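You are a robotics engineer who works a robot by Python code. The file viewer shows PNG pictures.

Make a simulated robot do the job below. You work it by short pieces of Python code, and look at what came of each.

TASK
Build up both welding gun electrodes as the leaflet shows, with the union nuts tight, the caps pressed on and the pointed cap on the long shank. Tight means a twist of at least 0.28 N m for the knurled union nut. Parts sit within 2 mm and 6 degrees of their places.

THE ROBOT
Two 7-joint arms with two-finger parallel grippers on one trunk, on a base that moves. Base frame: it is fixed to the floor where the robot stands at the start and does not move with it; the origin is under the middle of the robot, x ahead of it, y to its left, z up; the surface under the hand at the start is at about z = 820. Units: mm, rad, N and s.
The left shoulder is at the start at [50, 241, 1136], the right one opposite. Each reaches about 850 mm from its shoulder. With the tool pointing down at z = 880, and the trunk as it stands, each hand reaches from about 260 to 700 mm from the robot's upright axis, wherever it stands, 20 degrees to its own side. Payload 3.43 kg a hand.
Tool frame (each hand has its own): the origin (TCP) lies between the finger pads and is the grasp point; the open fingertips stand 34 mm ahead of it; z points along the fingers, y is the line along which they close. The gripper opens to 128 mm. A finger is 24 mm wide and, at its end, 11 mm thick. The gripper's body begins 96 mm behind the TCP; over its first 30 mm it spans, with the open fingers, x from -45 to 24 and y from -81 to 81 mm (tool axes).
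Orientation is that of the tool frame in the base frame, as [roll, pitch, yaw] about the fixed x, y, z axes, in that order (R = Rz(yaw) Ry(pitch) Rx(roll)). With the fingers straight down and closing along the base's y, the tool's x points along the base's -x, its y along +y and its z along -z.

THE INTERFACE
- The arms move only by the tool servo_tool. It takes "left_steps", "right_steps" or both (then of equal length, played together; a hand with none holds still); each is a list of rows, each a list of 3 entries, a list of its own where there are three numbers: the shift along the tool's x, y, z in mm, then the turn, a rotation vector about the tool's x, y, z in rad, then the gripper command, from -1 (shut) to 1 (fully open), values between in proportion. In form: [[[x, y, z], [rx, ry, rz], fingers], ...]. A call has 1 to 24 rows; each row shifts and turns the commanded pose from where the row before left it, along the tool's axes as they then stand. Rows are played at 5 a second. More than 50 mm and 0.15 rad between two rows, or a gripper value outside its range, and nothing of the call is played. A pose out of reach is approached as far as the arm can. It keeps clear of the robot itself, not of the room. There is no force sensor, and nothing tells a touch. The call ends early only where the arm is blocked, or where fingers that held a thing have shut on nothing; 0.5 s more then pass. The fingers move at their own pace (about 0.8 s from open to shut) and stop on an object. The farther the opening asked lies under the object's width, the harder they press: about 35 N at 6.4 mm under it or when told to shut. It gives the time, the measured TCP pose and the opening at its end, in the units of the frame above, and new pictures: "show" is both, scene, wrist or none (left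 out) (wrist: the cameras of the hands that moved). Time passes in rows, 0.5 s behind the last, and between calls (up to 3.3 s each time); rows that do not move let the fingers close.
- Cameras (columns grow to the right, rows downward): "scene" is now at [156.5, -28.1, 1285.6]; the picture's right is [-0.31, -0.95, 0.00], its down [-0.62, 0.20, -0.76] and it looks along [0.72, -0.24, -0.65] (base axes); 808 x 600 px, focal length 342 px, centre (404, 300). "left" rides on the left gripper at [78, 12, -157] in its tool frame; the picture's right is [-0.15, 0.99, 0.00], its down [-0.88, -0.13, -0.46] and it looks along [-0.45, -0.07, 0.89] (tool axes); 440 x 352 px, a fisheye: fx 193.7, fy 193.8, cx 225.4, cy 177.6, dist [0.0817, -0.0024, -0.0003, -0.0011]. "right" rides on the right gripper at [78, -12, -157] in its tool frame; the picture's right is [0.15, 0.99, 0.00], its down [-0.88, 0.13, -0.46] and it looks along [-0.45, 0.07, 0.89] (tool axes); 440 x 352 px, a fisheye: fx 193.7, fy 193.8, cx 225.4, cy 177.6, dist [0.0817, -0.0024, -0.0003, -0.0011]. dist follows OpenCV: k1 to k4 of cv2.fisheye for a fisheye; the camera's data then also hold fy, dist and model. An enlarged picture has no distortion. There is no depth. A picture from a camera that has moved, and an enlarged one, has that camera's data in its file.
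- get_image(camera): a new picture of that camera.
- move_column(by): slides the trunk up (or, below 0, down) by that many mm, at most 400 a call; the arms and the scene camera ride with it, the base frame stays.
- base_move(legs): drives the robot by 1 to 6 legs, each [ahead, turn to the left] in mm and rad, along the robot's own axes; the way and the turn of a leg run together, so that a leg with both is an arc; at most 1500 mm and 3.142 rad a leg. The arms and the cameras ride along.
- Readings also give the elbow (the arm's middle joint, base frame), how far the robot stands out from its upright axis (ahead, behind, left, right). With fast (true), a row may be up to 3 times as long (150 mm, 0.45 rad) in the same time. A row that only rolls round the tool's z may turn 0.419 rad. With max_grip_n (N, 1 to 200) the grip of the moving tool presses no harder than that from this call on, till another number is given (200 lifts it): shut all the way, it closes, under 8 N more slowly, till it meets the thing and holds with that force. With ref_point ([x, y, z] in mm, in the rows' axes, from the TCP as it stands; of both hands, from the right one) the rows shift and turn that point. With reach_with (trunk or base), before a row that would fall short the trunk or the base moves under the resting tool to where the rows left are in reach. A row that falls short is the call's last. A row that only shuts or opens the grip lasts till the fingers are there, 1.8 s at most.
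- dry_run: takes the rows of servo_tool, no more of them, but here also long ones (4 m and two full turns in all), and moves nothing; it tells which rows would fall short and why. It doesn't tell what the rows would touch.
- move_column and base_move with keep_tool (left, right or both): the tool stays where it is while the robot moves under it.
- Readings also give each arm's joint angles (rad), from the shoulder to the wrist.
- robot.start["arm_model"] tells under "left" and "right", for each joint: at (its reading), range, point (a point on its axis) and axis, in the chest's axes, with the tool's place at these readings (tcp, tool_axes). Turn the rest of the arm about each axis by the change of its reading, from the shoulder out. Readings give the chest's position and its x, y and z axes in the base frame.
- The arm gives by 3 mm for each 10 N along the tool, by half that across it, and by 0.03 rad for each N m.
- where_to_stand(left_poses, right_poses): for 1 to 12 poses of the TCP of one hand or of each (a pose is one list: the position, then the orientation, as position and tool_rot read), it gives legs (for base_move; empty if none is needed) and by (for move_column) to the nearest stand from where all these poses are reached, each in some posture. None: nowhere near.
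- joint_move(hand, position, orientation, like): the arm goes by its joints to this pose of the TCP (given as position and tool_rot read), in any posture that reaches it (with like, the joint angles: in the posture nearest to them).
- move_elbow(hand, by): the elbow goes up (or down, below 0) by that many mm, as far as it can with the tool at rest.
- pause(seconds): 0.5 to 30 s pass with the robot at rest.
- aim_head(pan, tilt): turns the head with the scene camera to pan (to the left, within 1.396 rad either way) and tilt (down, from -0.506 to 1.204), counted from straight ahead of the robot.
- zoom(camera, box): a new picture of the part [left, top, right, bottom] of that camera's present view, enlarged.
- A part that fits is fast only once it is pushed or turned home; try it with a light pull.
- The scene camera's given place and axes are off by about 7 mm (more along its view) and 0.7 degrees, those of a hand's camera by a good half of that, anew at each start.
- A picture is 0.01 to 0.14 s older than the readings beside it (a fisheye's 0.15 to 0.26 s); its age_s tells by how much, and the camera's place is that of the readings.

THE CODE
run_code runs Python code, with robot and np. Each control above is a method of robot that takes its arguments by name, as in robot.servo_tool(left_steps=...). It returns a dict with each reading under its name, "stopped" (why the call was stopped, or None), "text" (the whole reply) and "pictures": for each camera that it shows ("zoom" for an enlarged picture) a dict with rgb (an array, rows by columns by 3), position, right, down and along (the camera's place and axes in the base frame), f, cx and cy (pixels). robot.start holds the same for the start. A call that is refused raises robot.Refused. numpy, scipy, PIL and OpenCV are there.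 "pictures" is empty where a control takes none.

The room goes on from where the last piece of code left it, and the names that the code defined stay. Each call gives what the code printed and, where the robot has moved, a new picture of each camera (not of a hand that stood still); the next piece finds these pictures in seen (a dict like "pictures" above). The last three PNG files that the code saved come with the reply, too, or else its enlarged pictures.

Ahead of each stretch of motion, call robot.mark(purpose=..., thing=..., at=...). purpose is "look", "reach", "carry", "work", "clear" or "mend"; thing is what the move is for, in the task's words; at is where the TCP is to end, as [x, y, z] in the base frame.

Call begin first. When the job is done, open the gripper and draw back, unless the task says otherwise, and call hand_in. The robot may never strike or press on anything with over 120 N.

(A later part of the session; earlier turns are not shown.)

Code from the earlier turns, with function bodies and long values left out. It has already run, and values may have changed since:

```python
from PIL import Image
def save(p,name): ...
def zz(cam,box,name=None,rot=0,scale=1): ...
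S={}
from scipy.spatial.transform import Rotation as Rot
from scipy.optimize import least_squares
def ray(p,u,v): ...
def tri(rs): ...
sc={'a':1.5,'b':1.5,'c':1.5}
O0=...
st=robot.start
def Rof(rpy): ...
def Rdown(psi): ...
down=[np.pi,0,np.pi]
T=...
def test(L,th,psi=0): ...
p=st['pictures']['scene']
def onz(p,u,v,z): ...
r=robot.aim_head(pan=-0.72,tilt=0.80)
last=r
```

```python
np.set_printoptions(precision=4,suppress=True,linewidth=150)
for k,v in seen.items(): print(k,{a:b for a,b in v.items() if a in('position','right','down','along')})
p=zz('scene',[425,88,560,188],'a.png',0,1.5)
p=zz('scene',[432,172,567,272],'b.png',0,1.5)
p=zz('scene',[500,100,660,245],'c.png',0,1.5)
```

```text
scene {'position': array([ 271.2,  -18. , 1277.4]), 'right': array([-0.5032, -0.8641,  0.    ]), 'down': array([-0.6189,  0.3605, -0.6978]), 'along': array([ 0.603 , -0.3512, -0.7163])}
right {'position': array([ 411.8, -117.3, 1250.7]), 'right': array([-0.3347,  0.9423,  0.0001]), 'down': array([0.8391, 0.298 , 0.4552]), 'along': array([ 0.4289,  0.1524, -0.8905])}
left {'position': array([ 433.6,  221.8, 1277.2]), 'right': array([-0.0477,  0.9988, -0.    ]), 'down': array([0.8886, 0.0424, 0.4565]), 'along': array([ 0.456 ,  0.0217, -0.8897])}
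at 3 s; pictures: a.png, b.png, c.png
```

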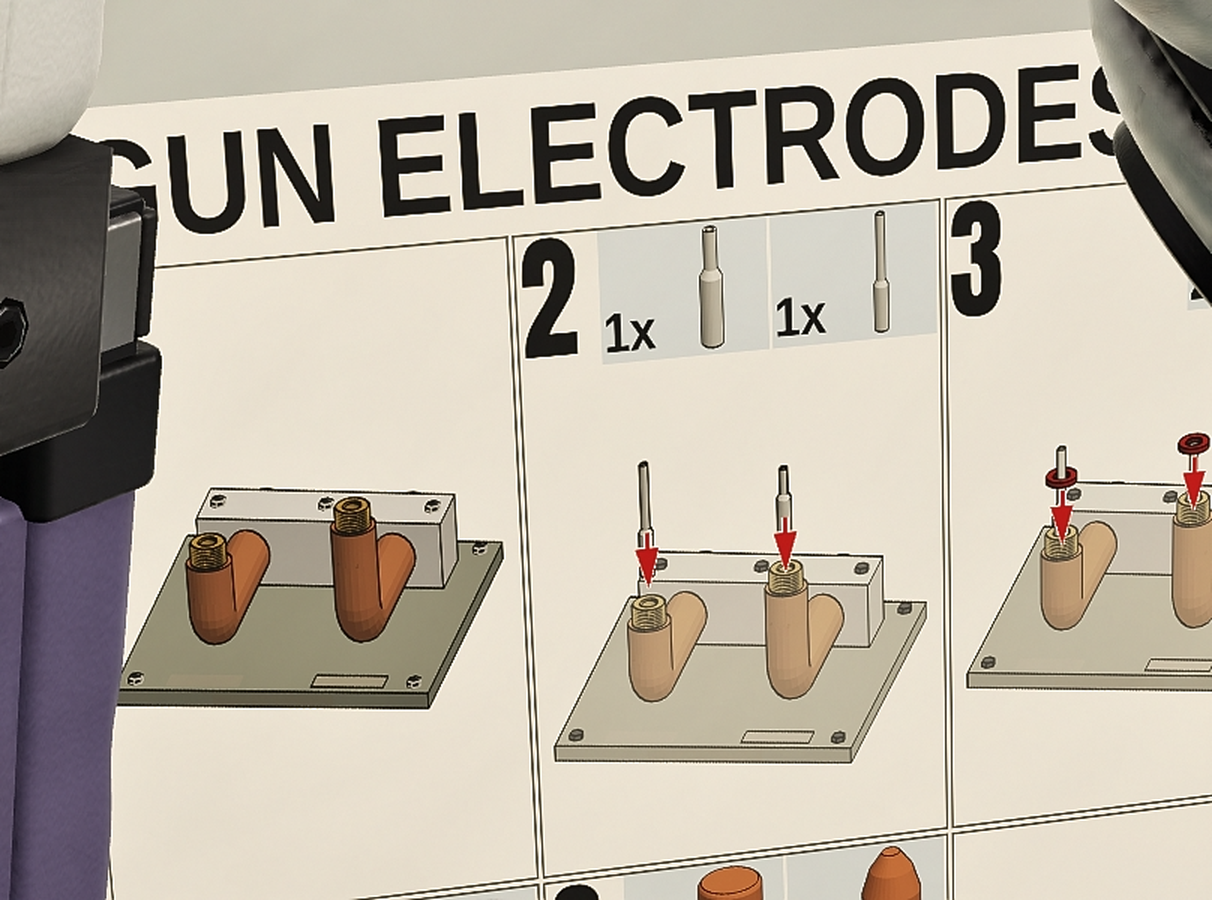

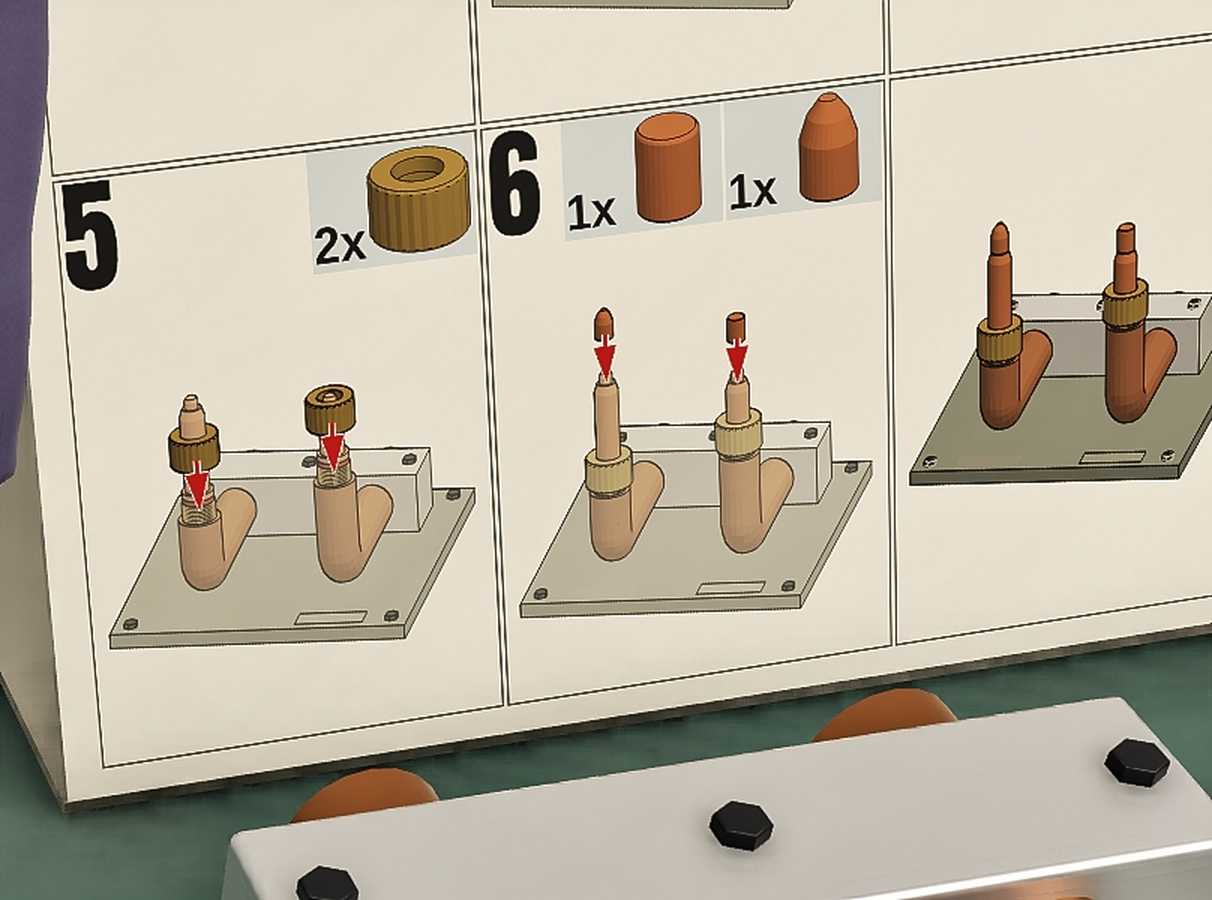

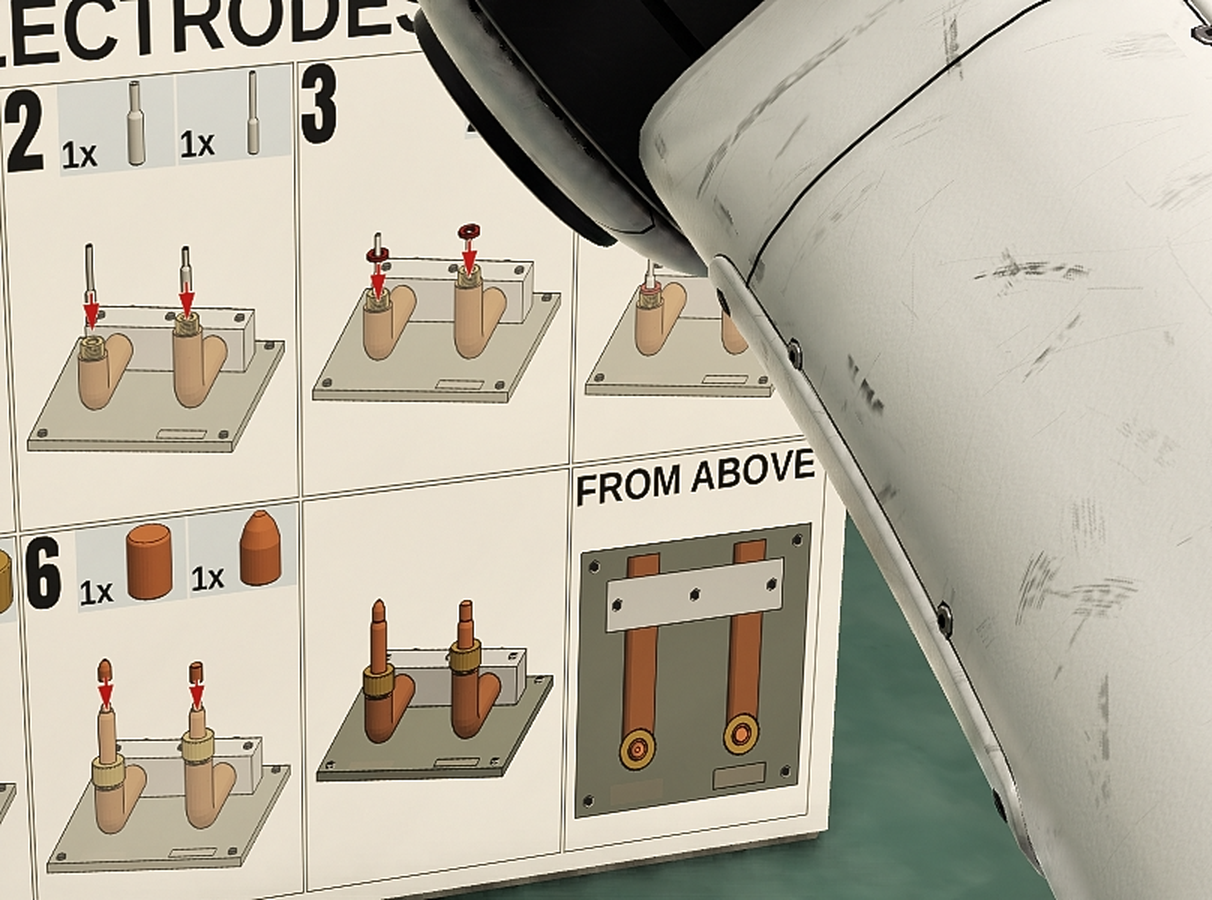

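```python
from scipy import ndimage as ndi
from PIL import ImageDraw
np.set_printoptions(precision=2,suppress=True,linewidth=150)
def CR(p):
    M=np.array([p['right'],p['down'],p['along']],float).T
    U,_,Vt=np.linalg.svd(M);return U@Vt
CAL={'scene':np.zeros(6),'right':np.zeros(6),'left':np.zeros(6)}
STC={}   # (station,cam)-> refined pose
def campose(p):
    key=(p.get('st'),p.get('cam'))
    if key in STC: return STC[key]
    R=CR(p);c=CAL[p['cam']]
    return np.array(p['position'],float)+R@c[:3], R@Rot.from_rotvec(c[3:]).as_matrix()
def proj(p,X):
    o,R=campose(p);q=(np.atleast_2d(X)-o)@R
    if 'dist' in p and p.get('model')=='fisheye':
        r=np.hypot(q[:,0],q[:,1]);th=np.arctan2(r,q[:,2]);k=p['dist']
        td=th*(1+k[0]*th**2+k[1]*th**4+k[2]*th**6+k[3]*th**8)
        return np.c_[p['cx']+p['f']*td*q[:,0]/r,p['cy']+p['fy']*td*q[:,1]/r]
    return np.c_[p['cx']+p['f']*q[:,0]/q[:,2],p['cy']+p['f']*q[:,1]/q[:,2]]
def ray(p,u,v):
    o,R=campose(p);d=R@np.array([(u-p['cx'])/p['f'],(v-p['cy'])/p['f'],1]);return o,d/np.linalg.norm(d)
for k in S: S[k]['st']=0;S[k]['cam']={'l':'left','r':'right'}.get(k[0],'scene')
ST=1;FULL={};READ={0:st,1:last}
def full(cam):
    if (ST,cam) not in FULL:
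        p=robot.get_image(camera=cam)['pictures'][cam];p['st']=ST;p['cam']=cam;FULL[(ST,cam)]=p
    return FULL[(ST,cam)]
def look(cam,X,w=None):
    u,v=proj(full(cam),X)[0]
    if cam=='scene': w=w or 134;h=w*600/808;W,H=808,600
    else: w=w or 72;h=w;W,H=440,352
    l=min(max(u-w/2,0),W-w);t=min(max(v-h/2,0),H-h)
    p=robot.zoom(camera=cam,box=[int(round(l)),int(round(t)),int(round(l+w)),int(round(t+h))])['pictures']['zoom'];p['st']=ST;p['cam']=cam
    return p
def circ(X,r,n=72,R=None):
    a=np.arange(n)*2*np.pi/n;c=np.c_[r*np.cos(a),r*np.sin(a),0*a]
    return np.array(X)+(c if R is None else c@R.T)
def grads(p,s=1.0):
    im=p['rgb'].astype(float)
    return (np.stack([ndi.gaussian_filter(im[...,c],s,order=(0,1)) for c in range(3)],-1),np.stack([ndi.gaussian_filter(im[...,c],s,order=(1,0)) for c in range(3)],-1))
def samp(G,P,order=1):
    return np.stack([ndi.map_coordinates(G[...,c],[P[...,1]-0.5,P[...,0]-0.5],order=order,mode='constant') for c in range(3)],-1)
def normals(P):
    t=np.roll(P,-1,0)-np.roll(P,1,0);n=np.c_[t[:,1],-t[:,0]];n/=np.linalg.norm(n,axis=1)[:,None]
    return n*np.sign(np.sum(n*(P-P.mean(0))))
def fitc(p,X,radii,search=25,uv=None,freer=True,band=3.0):
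    """fit concentric level circles; returns the picture place of the centre, and the radii"""
    gx,gy=grads(p);X=np.array(X,float)
    o,R=campose(p);dist=np.linalg.norm(X-o)
    if uv is not None: X=o+ray(p,*uv)[1]*dist
    Ps=[proj(p,circ(X,r)) for r in radii];P=np.vstack(Ps);N=np.vstack([normals(q) for q in Ps])
    c0=proj(p,X)[0]
    g=np.arange(-search,search+1.);D=np.stack(np.meshgrid(g,g),-1).reshape(-1,2)
    Q=P[None]+D[:,None];e=np.linalg.norm(samp(gx,Q)*N[None,:,0,None]+samp(gy,Q)*N[None,:,1,None],axis=-1)
    c=c0+D[np.argmax(np.sqrt(e).mean(1))];rr=np.array(radii,float)
    def pts(c,rr):
        Y=o+ray(p,*c)[1]*dist;return [proj(p,circ(Y,r)) for r in rr]
    for it,b in enumerate([band,band*0.7,1.5]):
        Ps=pts(c,rr);P=np.vstack(Ps);N=np.vstack([normals(q) for q in Ps])
        s=np.arange(-b,b+.01,0.1);Q=P[:,None]+s[None,:,None]*N[:,None]
        e=np.linalg.norm(samp(gx,Q,3)*N[:,None,0,None]+samp(gy,Q,3)*N[:,None,1,None],axis=-1)
        i=e.argmax(1);w=e.max(1);ok=(i>0)&(i<len(s)-1)&(w>2);E=P+s[i][:,None]*N;w=np.minimum(w/np.median(w),1)*ok
        def f(x):
            return np.r_[w*np.sum((np.vstack(pts(x[:2],x[2:]))-E)*N,1),(x[2:]-radii)*(0.01 if freer else 30)]
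        sol=least_squares(f,np.r_[c,rr],loss='soft_l1',f_scale=0.3);c,rr=sol.x[:2],sol.x[2:]
    res=f(sol.x)[:len(P)]
    return dict(uv=c,r=rr,rms=np.sqrt(np.mean(res[ok]**2)),frac=ok.mean(),P=np.vstack(pts(c,rr)),dist=dist,p=p)
def tile(p,c,P=None,half=60,size=240,label=''):
    k=size/(2*half);l,t=c[0]-half,c[1]-half
    im=Image.fromarray(p['rgb']).transform((size,size),Image.AFFINE,(1/k,0,l,0,1/k,t),Image.BICUBIC);d=ImageDraw.Draw(im)
    if P is not None:
        for q in P:
            x,y=(q[0]-l)*k,(q[1]-t)*k;d.rectangle([x-1,y-1,x,y],fill=(0,255,255))
    d.text((3,3),label,fill=(0,255,0));return im
def sheet(ts,name,cols=5):
    s=ts[0].width;cols=min(cols,len(ts));im=Image.new('RGB',(s*cols,s*((len(ts)+cols-1)//cols)))
    for i,t in enumerate(ts): im.paste(t,(s*(i%cols),s*(i//cols)))
    im.save(name)
W={'tubeL':[699,70,891],'tubeS':[606,98,860],'shankS':[653,77,869],'shankL':[653,-60,902],'sealF':[668,6,837],'sealN':[580,34,837],'capP':[616,13,847],'capF':[649,-99,846],'nut1':[577,-49,855],'nut2':[566,-146,855],'LONG':[464,-329,914],'SHORT':[428,-446,945],'pegE':[553,-33,839]}
W={k:np.array(v,float) for k,v in W.items()}
RAD={'tubeL':[3.5,2.1],'tubeS':[3.5,2.1],'shankS':[4.3],'shankL':[4.3],'sealF':[12.5],'sealN':[12.5],'capP':[2.3],'capF':[6.7],'nut1':[10.0,18.4],'nut2':[10.0,18.4],'LONG':[13.3,7],'SHORT':[13.3,7],'pegE':[2.5]}
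F0=[]
for k,v in list(O0.items())+[('capF',[('b',630,342)]),('sealF',[('a',725,338),('l1',362,492)]),('sealN',[('a',627,672),('l1',396,176),('r2',755,502)])]:
    if k not in RAD: continue
    for n,u,w in v:
        if (k,n)==('tubeL','l1'): continue
        s=sc.get(n,2);f=fitc(S[n],W[k],RAD[k],search=2,uv=(u/s,w/s));f['name']=k;F0.append(f);print(k,n,f['uv'],f['r'],round(f['rms'],2),round(f['frac'],2))
def show(F,name,cols=6,size=200):
    sheet([tile(f['p'],f['uv'],f['P'][::3],half=max(20,1.5*np.abs(f['P']-f['uv']).max()),size=size,label='%d %s %s'%(i,f['name'],f['p']['cam'])) for i,f in enumerate(F)],name,cols)
show(F0,'a.png')
```

```text
tubeL a [220.64  73.91] [3.74 2.14] 0.12 1.0
tubeS a [150.06 372.61] [3.72 2.14] 0.14 0.99
tubeS l1 [338.39 146.7 ] [3.92 2.08] 0.16 0.99
shankS a [218.64 229.2 ] [4.84] 0.11 1.0
shankS l1 [308.44 244.12] [4.93] 0.13 1.0
shankL a [662.32  49.14] [4.79] 0.1 1.0
shankL l3 [332.42 379.74] [4.93] 0.09 1.0
capP a [472.22 319.89] [2.59] 0.06 1.0
capP l1 [167.67 170.9 ] [2.67] 0.09 1.0
capP r2 [331.9 305.5] [2.57] 0.04 0.99
pegE a [653.81 458.51] [3.05] 0.1 1.0
pegE r2 [279.9  205.82] [3.18] 0.12 0.92
nut1 a [690.79 348.5 ] [10.96 19.99] 0.14 1.0
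nut1 r2 [246.89 252.58] [11.01 20.14] 0.1 0.98
nut2 b [634.45 330.06] [10.97 20.  ] 0.14 0.99
nut2 r2 [ 80.94 216.17] [11.02 20.14] 0.1 0.97
LONG c [194.19 268.64] [13.34  7.56] 0.17 0.95
LONG l2 [292.35 214.12] [14.81  6.04] 0.33 0.9
SHORT c [698.18 176.98] [13.36  7.58] 0.14 0.97
SHORT l2 [ 82.26 209.78] [14.61  5.9 ] 0.34 0.92
SHORT r1 [132.35 284.46] [14.47  6.39] 0.41 0.86
capF b [419.61 228.07] [7.47] 0.19 0.68
sealF a [483.57 225.23] [13.85] 0.1 1.0
sealF l1 [181.13 247.17] [14.16] 0.08 1.0
sealN a [417.67 447.63] [13.83] 0.11 1.0
sealN l1 [197.84  89.11] [14.17] 0.07 1.0
sealN r2 [378.17 251.89] [13.92] 0.05 1.0
at 3 s; pictures: a.png
```

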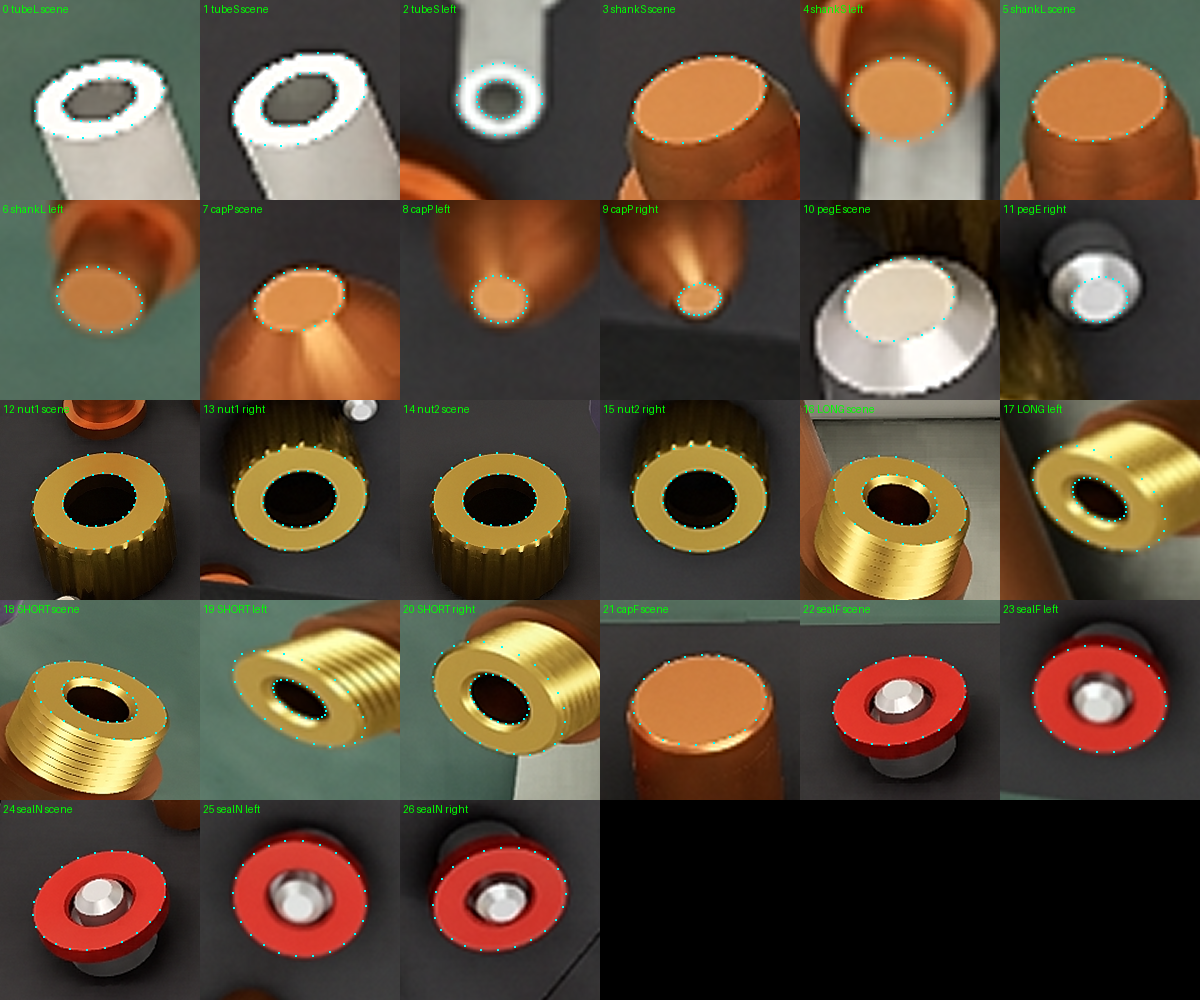

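```python
RAD.update({'tubeL':[3.75,2.1],'tubeS':[3.75,2.1],'shankS':[4.85],'shankL':[4.85],'sealF':[13.9],'sealN':[13.9],'capP':[2.6],'capF':[7.4],'nut1':[11.0],'nut2':[11.0],'LONG':[6.0],'SHORT':[6.0],'pegE':[3.05]})
F=[]
for f in F0:
    k=f['name'];g=fitc(f['p'],W[k],RAD[k],search=7 if k in('LONG','SHORT') else 1,uv=f['uv'],band=2);g['name']=k;F.append(g)
def meas(cam,names,search=25,w=None,band=2.5):
    out=[]
    for k in names:
        p=look(cam,W[k],w);f=fitc(p,W[k],RAD[k],search=search,band=band);f['name']=k;f['off']=f['uv']-proj(p,W[k])[0];out.append(f)
    return out
def rep(G):
    for i,f in enumerate(G): print(i,f['name'],f['p']['cam'],f.get('off'),f['r'],round(f['rms'],2),round(f['frac'],2))
G=meas('scene',list(W),35)+meas('right',[k for k in W if k!='tubeS'],20)+meas('left',['nut1','nut2','sealN','capP','shankL','tubeS','LONG'],20)
rep(G);show(G+[f for f in F if f['name'] in('LONG','SHORT')],'a.png',cols=7,size=170)
```

```text
0 tubeL scene [13.39 16.9 ] [3.76 2.2 ] 0.11 1.0
1 tubeS scene [14.76 10.34] [3.74 2.19] 0.1 0.99
2 shankS scene [15.2  16.05] [4.85] 0.2 0.99
3 shankL scene [9.64 9.23] [4.82] 0.1 1.0
4 sealF scene [18.53  9.36] [13.89] 0.12 1.0
5 sealN scene [24.44  9.42] [13.85] 0.1 1.0
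6 capP scene [21.5   9.56] [2.6] 0.06 0.97
7 capF scene [14.42 39.79] [7.49] 0.27 0.83
8 nut1 scene [ 8.53 10.41] [10.98] 0.08 1.0
9 nut2 scene [ 6.93 10.52] [11.] 0.07 1.0
10 LONG scene [ 8.8  -1.35] [6.36] 0.35 0.92
11 SHORT scene [-0.06  2.46] [6.25] 0.39 0.94
12 pegE scene [5.2  8.91] [3.02] 0.06 1.0
13 tubeL right [15.65 -9.33] [3.79 2.13] 0.07 1.0
14 shankS right [14.96 -9.2 ] [4.87] 0.06 1.0
15 shankL right [11.17 -7.42] [4.84] 0.05 1.0
16 sealF right [ 2.2  -7.34] [13.92] 0.07 1.0
17 sealN right [ 2.29 -8.87] [13.92] 0.1 1.0
18 capP right [ 2.56 -8.23] [2.58] 0.09 0.94
19 capF right [ 17.88 -25.75] [7.73] 0.28 1.0
20 nut1 right [ 2.1  -1.65] [11.04] 0.04 1.0
21 nut2 right [ 3.21 -3.16] [11.06] 0.05 1.0
22 LONG right [-4.87 -0.75] [6.55] 0.42 0.96
23 SHORT right [0.64 0.58] [6.33] 0.24 1.0
24 pegE right [2.37 1.6 ] [3.01] 0.05 0.99
25 nut1 left [ 9.47 -7.79] [11.06] 0.06 1.0
26 nut2 left [ 6.06 -8.17] [10.97] 0.08 1.0
27 sealN left [ -2.51 -16.74] [14.14] 0.08 1.0
28 capP left [ -3.2  -14.96] [2.69] 0.04 1.0
29 shankL left [-12.08 -15.34] [4.9] 0.09 1.0
30 tubeS left [-10.9  -20.68] [3.07 3.05] 0.54 0.78
31 LONG left [-0.47 -3.29] [5.62] 0.24 1.0
at 3 s; pictures: a.png
```

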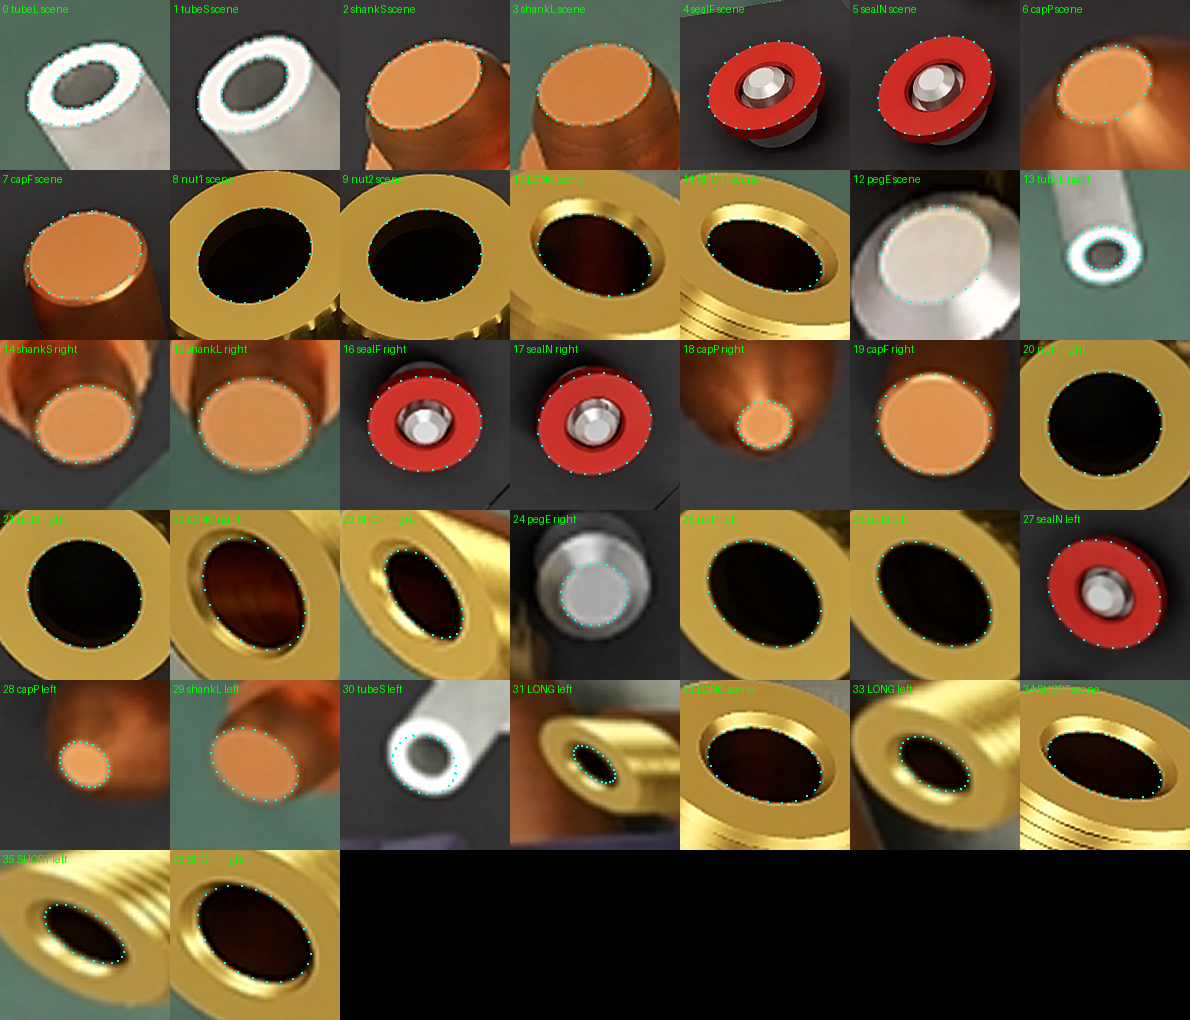

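```python
def fitflat(p,X,radii,uv,rmid,search=8,sig=22,band=2.5):
    o,R=campose(p);Y=o+ray(p,*uv)[1]*np.linalg.norm(np.array(X)-o)
    im=ndi.gaussian_filter(p['rgb'].astype(float),(0.5,0.5,0))
    c0=np.median(samp(im,proj(p,circ(Y,rmid))),0)
    m=255*np.exp(-(np.linalg.norm(im-c0,axis=-1)/sig)**2/2)
    q=dict(p);q['rgb']=np.repeat(m[...,None],3,-1)
    f=fitc(q,X,radii,search=search,uv=uv,band=band);f['p']=p;return f
RAD.update({'LONG':[13.35,7.55],'SHORT':[13.35,7.55],'capF':[7.3]})
RM={'LONG':10.5,'SHORT':10.5,'capF':3}
G[30]=fitc(G[30]['p'],W['tubeS'],RAD['tubeS'],search=5,uv=G[30]['uv'],band=1.5);G[30]['name']='tubeS'
F=F+G
for i,f in enumerate(F):
    k=f['name']
    if k in RM: F[i]=fitflat(f['p'],W[k],RAD[k],f['uv'],RM[k],sig=14);F[i]['name']=k
H=[f for f in F if f['name'] in RM]+[G[30]];rep(H);show(H,'a.png',cols=5,size=220)
def BA(F,verbose=True,extra=None):
    names=sorted({f['name'] for f in F});keys=sorted({(f['p']['st'],f['p']['cam']) for f in F});cams=['scene','right','left']
    P0={}
    for f in F: P0[(f['p']['st'],f['p']['cam'])]=(np.array(f['p']['position'],float),CR(f['p']))
    for k in P0:
        if k in PRI: P0[k]=PRI[k]
    ni=np.array([names.index(f['name']) for f in F]);ki=np.array([keys.index((f['p']['st'],f['p']['cam'])) for f in F])
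    UV=np.array([(f['uv']-[f['p']['cx'],f['p']['cy']])/f['p']['f'] for f in F]);wt=np.array([f['p']['f']/f.get('sig',0.5 if f['name'] in RM else 0.25) for f in F])
    O=np.array([P0[k][0] for k in keys]);RR=np.array([P0[k][1] for k in keys]);ci=np.array([cams.index(k[1]) for k in keys])
    sp=np.array([[0.6]*3+[0.0012]*3 if k[1]=='scene' else ([0.45]*3+[0.0008]*3 if k in PRI else [0.9]*3+[0.0012]*3) for k in keys])
    def un(x):
        c=x[:18].reshape(3,6);s=x[18:18+6*len(keys)].reshape(-1,6);X=x[18+6*len(keys):].reshape(-1,3)
        R1=Rot.from_rotvec(s[:,3:]).as_matrix()@RR
        return c,s,X,O+s[:,:3]+np.einsum('kij,kj->ki',R1,c[ci,:3]),R1@Rot.from_rotvec(c[ci,3:]).as_matrix()
    def res(x):
        c,s,X,o,R=un(x);q=np.einsum('ni,nij->nj',X[ni]-o[ki],R[ki]);e=(q[:,:2]/q[:,2:]-UV)*wt[:,None]
        D=dict(zip(names,X));ex=[(D[a][2]-D[b][2])/0.1 for a,b in[('nut1','nut2'),('sealF','sealN')]]
        if extra: ex=np.r_[ex,extra(c,D)]
        return np.r_[e.ravel(),(c/np.array([[5,5,7,.01,.01,.01],[3,3,4,.006,.006,.006],[3,3,4,.006,.006,.006]])).ravel(),(s/sp).ravel(),ex]
    x0=np.r_[np.ravel([CAL[c] for c in cams]),np.zeros(6*len(keys)),np.ravel([W[n] for n in names])]
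    sol=least_squares(res,x0,x_scale='jac');sol=least_squares(res,sol.x,x_scale='jac',loss='soft_l1',f_scale=2.5)
    c,s,X,o,R=un(sol.x);sd=np.sqrt(np.diag(np.linalg.inv(sol.jac.T@sol.jac)))
    for i,k in enumerate(cams): CAL[k]=c[i]
    for i,k in enumerate(keys): STC[k]=(o[i],R[i])
    for i,n in enumerate(names): W[n]=X[i]
    e=sol.fun[:2*len(F)].reshape(-1,2);print('BA rms',np.sqrt((e**2).mean()),[(F[i]['name'],F[i]['p']['st'],F[i]['p']['cam'],e[i]) for i in range(len(F)) if np.abs(e[i]).max()>3])
    if verbose:
        for i,k in enumerate(cams): print(k,c[i]*[1,1,1,1e3,1e3,1e3],sd[6*i:6*i+6]*[1,1,1,1e3,1e3,1e3])
        for i,k in list(enumerate(keys))[-6:]: print(k,s[i]*[1,1,1,1e3,1e3,1e3])
        for i,n in enumerate(names): print(n,X[i],sd[18+6*len(keys):].reshape(-1,3)[i])
PRI={}
BA(F)
```

```text
0 LONG scene None [13.16  7.74] 0.32 0.99
1 LONG left None [13.04  8.04] 0.37 0.99
2 SHORT scene None [13.17  7.75] 0.41 1.0
3 SHORT left None [12.88  7.93] 0.45 0.97
4 SHORT right None [13.07  7.88] 0.34 0.99
5 capF scene None [7.18] 0.28 0.97
6 capF scene None [7.29] 0.29 0.99
7 LONG scene None [13.18  7.75] 0.38 0.99
8 SHORT scene None [13.18  7.75] 0.38 1.0
9 capF right None [7.1] 0.32 1.0
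10 LONG right None [13.18  7.82] 0.26 0.98
11 SHORT right None [12.97  7.95] 0.32 0.98
12 LONG left None [12.83  8.  ] 0.19 0.99
13 tubeS left None [3.94 2.08] 0.12 0.99
BA rms 0.2921094259722583 []
scene [-3.   -2.5  -4.55 -3.54 -0.18  4.06] [2.07 2.15 2.5  2.31 2.85 2.69]
right [ 4.   -0.58 -1.2   0.37  0.23 -1.53] [2.15 1.93 2.69 2.5  2.46 3.05]
left [-5.53  1.36  4.32  3.51 -3.23 -2.56] [2.33 2.   2.7  2.56 2.48 3.07]
(0, 'left') [-0.2  -0.62 -0.01 -0.08 -0.16 -0.43]
(0, 'right') [-0.24  0.14 -0.85  0.16  0.52  0.04]
(0, 'scene') [-0.1  -0.06  0.11  0.19 -0.05 -0.12]
(1, 'left') [ 0.3   0.23 -0.12 -0.12  0.3   0.46]
(1, 'right') [ 0.09  0.18  0.88 -0.08 -0.53  0.02]
(1, 'scene') [ 0.12  0.07 -0.07 -0.1   0.1   0.1 ]
LONG [ 462.58 -327.1   917.97] [2.44 2.69 3.  ]
SHORT [ 426.58 -441.9   948.09] [2.57 3.07 2.97]
capF [629.64 -92.11 854.09] [2.75 2.42 3.21]
capP [605.01  13.01 858.35] [2.6  2.35 3.15]
nut1 [572.77 -45.4  859.34] [2.51 2.3  3.13]
nut2 [ 561.27 -141.49  859.34] [2.52 2.38 3.13]
pegE [550.36 -28.8  842.55] [2.45 2.28 3.17]
sealF [655.98   6.39 848.36] [2.81 2.43 3.18]
sealN [569.9   33.34 848.36] [2.49 2.32 3.17]
shankL [636.58 -55.81 917.96] [2.67 2.37 3.  ]
shankS [633.06  75.42 888.22] [2.69 2.41 3.09]
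tubeL [675.32  68.51 910.64] [2.83 2.46 3.05]
tubeS [589.2   95.47 880.66] [2.54 2.38 3.09]
at 3 s; pictures: a.png
```

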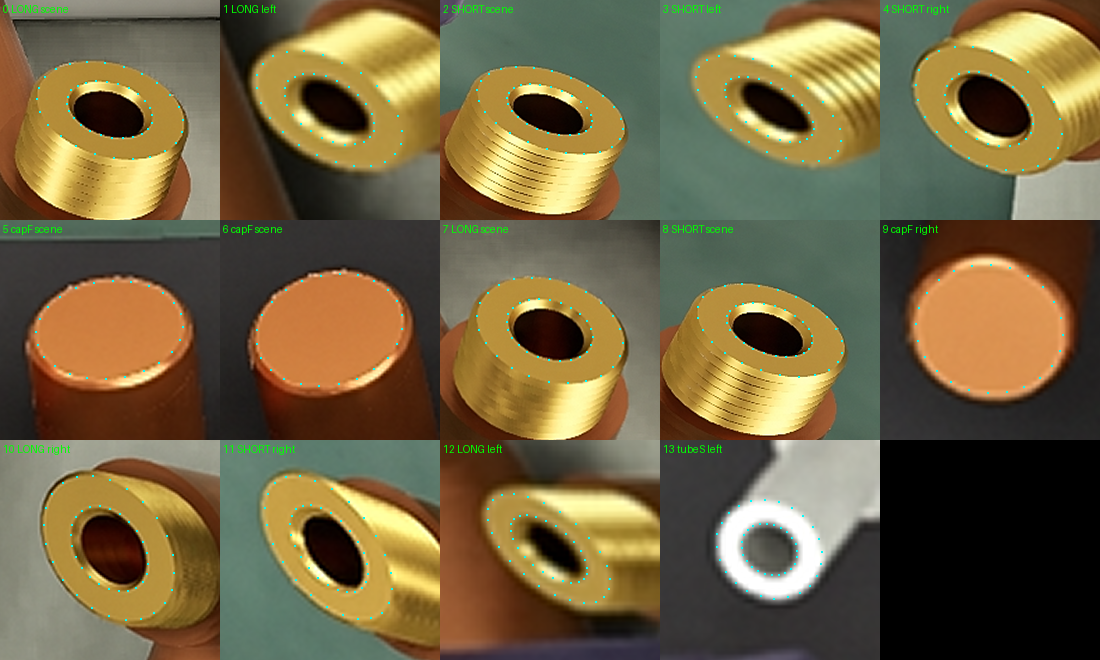

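```python
AM=st['arm_model']['right']
def fk(r):
    q=np.array(r['right_joint angles'])-np.array(AM['at']);R=np.eye(3);t=np.zeros(3)
    for i in range(7):
        a=np.array(AM['axis'][i]);a/=np.linalg.norm(a);pt=np.array(AM['point'][i]);Ri=Rot.from_rotvec(a*q[i]).as_matrix()
        t=t+R@(pt-Ri@pt);R=R@Ri
    C=np.array(r['chest axes']).T
    return np.array(r['chest position'])+C@(R@np.array(AM['tcp'])+t),C@R@np.array(AM['tool_axes']).T
MT=np.array([78,-12,-157.])
MR=Rdown(0).T@CR(st['pictures']['right'])
for s_,pp in [(0,st['pictures']['right']),(1,full('right'))]:
    r=READ[s_];R=Rof(r['right_tool_rot']);print(r['right_position'],fk(r)[0],pp['position']-R@MT,Rot.from_matrix(MR.T@R.T@CR(pp)).as_rotvec()*1e3,Rot.from_matrix(R.T@fk(r)[1]).as_rotvec()*1e3)
def over(p,polys,scale=2,dots=False):
    im=Image.fromarray(p['rgb']);im=im.resize((int(im.width*scale),int(im.height*scale)),Image.BICUBIC);d=ImageDraw.Draw(im)
    for P in polys:
        Q=proj(p,np.array(P))*scale
        if dots:
            for x,y in Q: d.rectangle([x-1,y-1,x,y],fill=(0,255,255))
        else: d.line([tuple(q) for q in Q],fill=(0,255,255),width=1)
    return im
def padpoly(t,R,gap,s): return t+np.array([[-12,s*gap/2,-40],[-12,s*gap/2,34],[12,s*gap/2,34],[12,s*gap/2,-40]])@R.T
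t=np.array([485.6,-92.,1094.6]);R=Rof(last['right_tool_rot'])
FP={}
ims=[]
for s in(-1,1):
    p=look('right',t+R@[0,s*64,15]);FP[('r',s)]=p;ims.append(over(p,[padpoly(t,R,128,s)],2))
sheet(ims,'a.png')
for s,n in((-1,'b.png'),(1,'c.png')):
    p=look('scene',t+R@[0,s*64,15]);FP[('s',s)]=p;over(p,[padpoly(t,R,128,s)],1.5).save(n)
```

```text
[330.9, -172.2, 1095.7] [ 330.53 -172.58 1094.67] [ 331.35 -170.34 1095.11] [-1.08  0.66 -0.33] [0.65 0.71 1.36]
[485.0, -93.1, 1093.6] [ 485.15  -92.89 1095.05] [ 486.06  -90.69 1093.68] [0.59 2.31 1.56] [-0.14  1.71  1.76]
at 3 s; pictures: a.png, b.png, c.png
```

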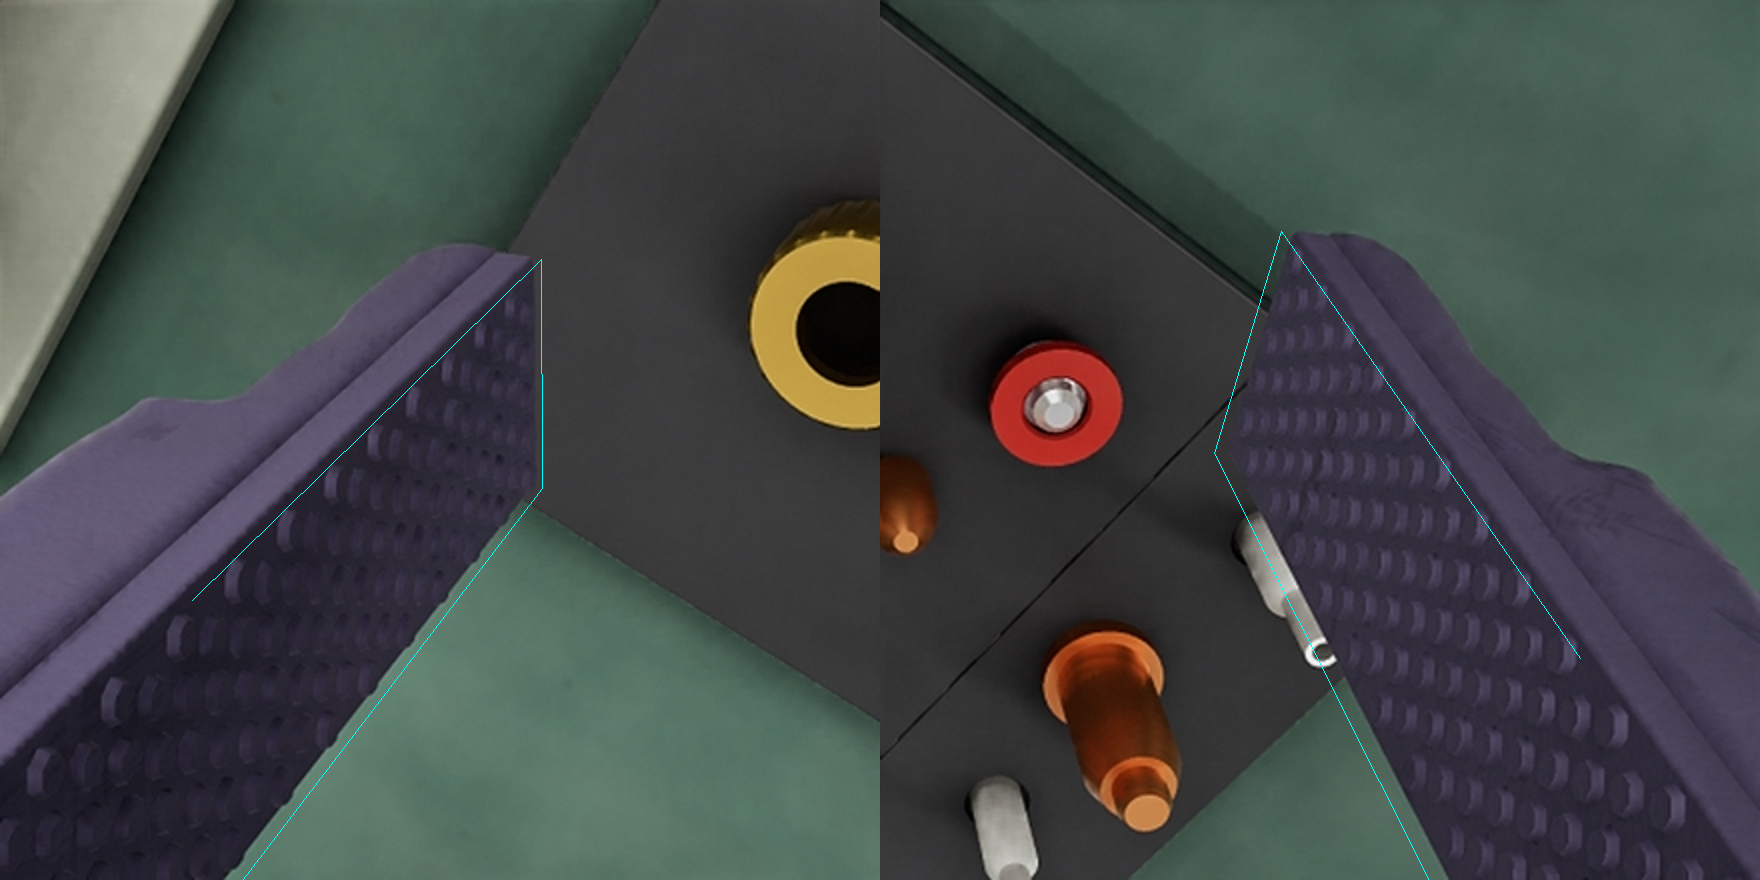

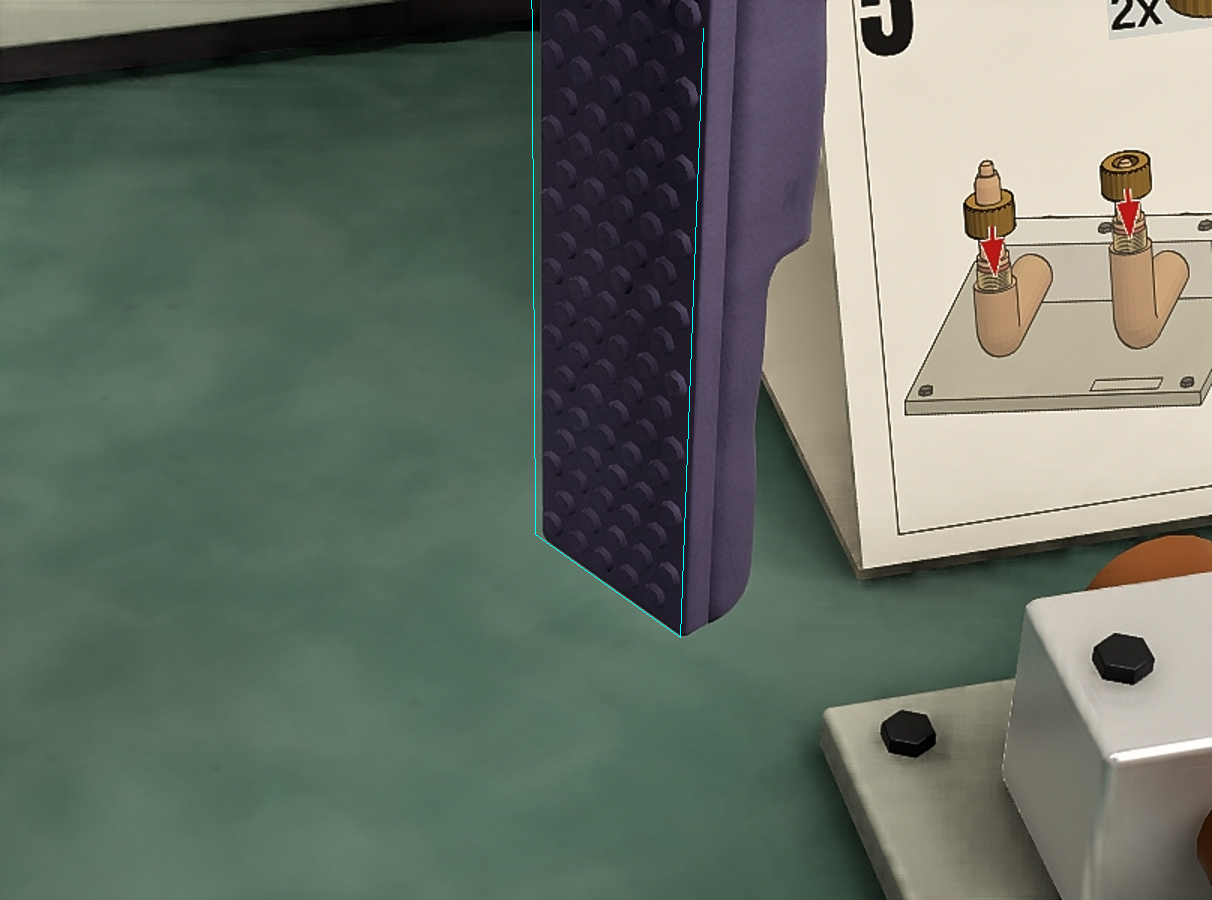

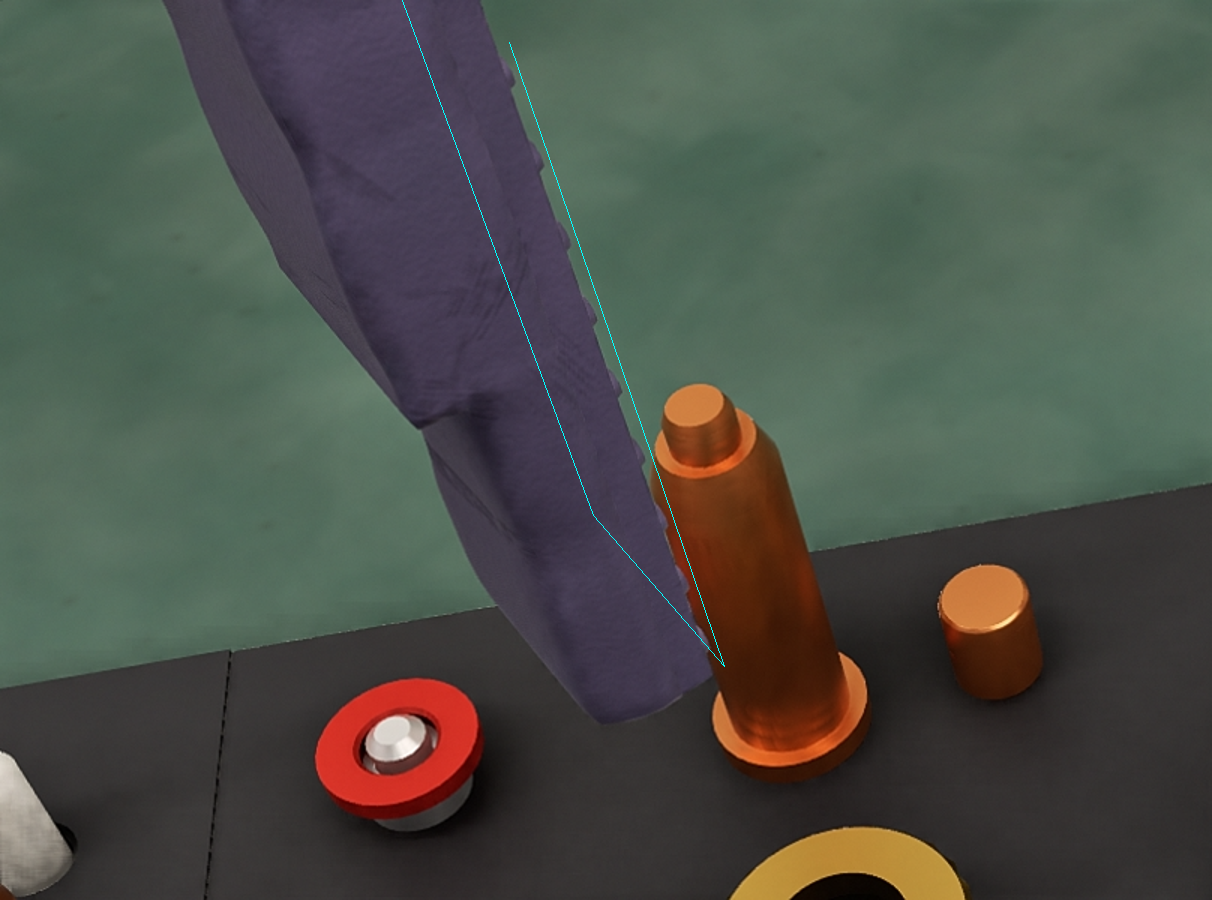

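```python
o,Rc=STC[(1,'right')]
HC=[R.T@(o-t),R.T@Rc]  # hand camera in the tool frame
print(HC[0],Rot.from_matrix(MR.T@HC[1]).as_rotvec()*1e3)
def tproj(p,X,H=None):
    H=H or HC;q=(np.atleast_2d(X)-H[0])@H[1];return np.c_[p['cx']+p['f']*q[:,0]/q[:,2],p['cy']+p['f']*q[:,1]/q[:,2]]
PADS=[]
for s in(-1,1):
    PADS.append((FP[('r',s)],s,128.))
    PADS.append((look('right',t+R@[0,s*64,-45]),s,128.))
def padlines(s,gap,d,w=12,zt=34):
    y=s*(gap/2+d)
    return [np.array([[w,y,-70],[w,y,31]]),np.array([[-w,y,-70],[-w,y,31]]),np.array([[-9,y,zt],[9,y,zt]])]
def padedges(d,band):
    E=[]
    for j,(p,s,gap) in enumerate(PADS):
        gx,gy=grads(p,0.8)
        for li,L in enumerate(padlines(s,gap,d)):
            Q=tproj(p,np.linspace(L[0],L[1],20 if li==2 else 150));tt=Q[-1]-Q[0];n=np.array([tt[1],-tt[0]])/np.linalg.norm(tt)
            Q=Q[((Q>10)&(Q<430)).all(1)]
            if len(Q)<5: continue
            ss=np.arange(-band,band+.01,.1);QQ=Q[:,None]+ss[None,:,None]*n
            e=np.linalg.norm(samp(gx,QQ,3)*n[0]+samp(gy,QQ,3)*n[1],axis=-1);i=e.argmax(1);ok=(i>0)&(i<len(ss)-1)&(e.max(1)>3)
            E.append((j,li,(Q+ss[i][:,None]*n)[ok]))
    return E
def padfit(bands=(5,2.5,1.5),d=0.7):
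    global HC
    for band in bands:
        E=padedges(d,band)
        def f(x):
            H=[x[:3],MR@Rot.from_rotvec(x[3:6]).as_matrix()];out=[]
            for j,li,Q in E:
                p,s,gap=PADS[j];A=tproj(p,padlines(s,gap,x[6],x[7])[li],H);tt=A[1]-A[0];n=np.array([tt[1],-tt[0]])/np.linalg.norm(tt);out.append((Q-A[0])@n)
            return np.r_[np.concatenate(out),(x[6]-0.7)*30,(x[7]-11.8)*5]
        sol=least_squares(f,np.r_[HC[0],Rot.from_matrix(MR.T@HC[1]).as_rotvec(),d,12],loss='cauchy',f_scale=0.3,x_scale='jac');x=sol.x;d=x[6]
        HC=[x[:3],MR@Rot.from_rotvec(x[3:6]).as_matrix()];print(x[:3],x[3:6]*1e3,x[6:],np.median(np.abs(sol.fun)),'in cam axes',MR.T@(x[:3]-MT))
    return E
E=padfit()
ims=[]
for j,(p,s,gap) in enumerate(PADS):
    im=Image.fromarray(p['rgb']).resize((660,660));d=ImageDraw.Draw(im)
    for jj,li,Q in E:
        if jj==j:
            for q in Q[::2]*1.5: d.point(tuple(q),fill=(0,255,255))
    ims.append(im)
sheet(ims,'a.png',2)
def prof(k,pr,n=48): return [circ(W[k]-[0,0,dz],r,n) for dz,r in pr]
PR={'tubeL':[(0,3.75),(47,3.75),(50,5.75),(78.6,5.75)],'tubeS':[(0,3.75),(17,3.75),(20,5.75),(48.6,5.75)],'shankS':[(0,4.85),(9,5.5),(9,8),(17,10),(51,10),(51,13.5),(56,13.5)],'sealN':[(0,14),(0,7),(4,14),(16,9)],'capP':[(0,2.6),(12,8),(26,8)],'capF':[(0,7.3),(22,8)],'nut1':[(0,11),(0,20),(27,21)],'shankL':[(0,4.85),(9,5.5),(9,8),(17,10),(81,10),(81,13.5),(86,13.5)],'LONG':[(0,13.35),(1,14.3),(16,14.3),(16,17),(1.5,6.1)]}
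p=look('scene',W['shankS']+[-10,-15,-20]);over(p,sum([prof(k,PR[k]) for k in['tubeL','tubeS','shankS','sealN','capP']],[]),2,True).save('b.png')
p=look('scene',W['nut1']+[20,-10,10]);over(p,sum([prof(k,PR[k]) for k in['shankL','nut1','capF','capP']],[]),2,True).save('c.png')
```

```text
[  78.82   -6.84 -157.78] [ 0.48  2.33 -0.1 ]
[  78.34   -6.27 -157.13] [-0.51 -1.41  0.85] [ 0.7  11.75] 0.21335617622704484 in cam axes [5.72 0.51 0.11]
[  78.35   -6.24 -157.12] [-0.62 -1.57  0.85] [ 0.7  11.75] 0.19527253158684116 in cam axes [5.75 0.5  0.12]
[  78.19   -6.43 -157.18] [ 0.2  -0.61  0.49] [ 0.7  11.77] 0.15452230989719293 in cam axes [5.53 0.64 0.12]
at 3 s; pictures: a.png, b.png, c.png
```

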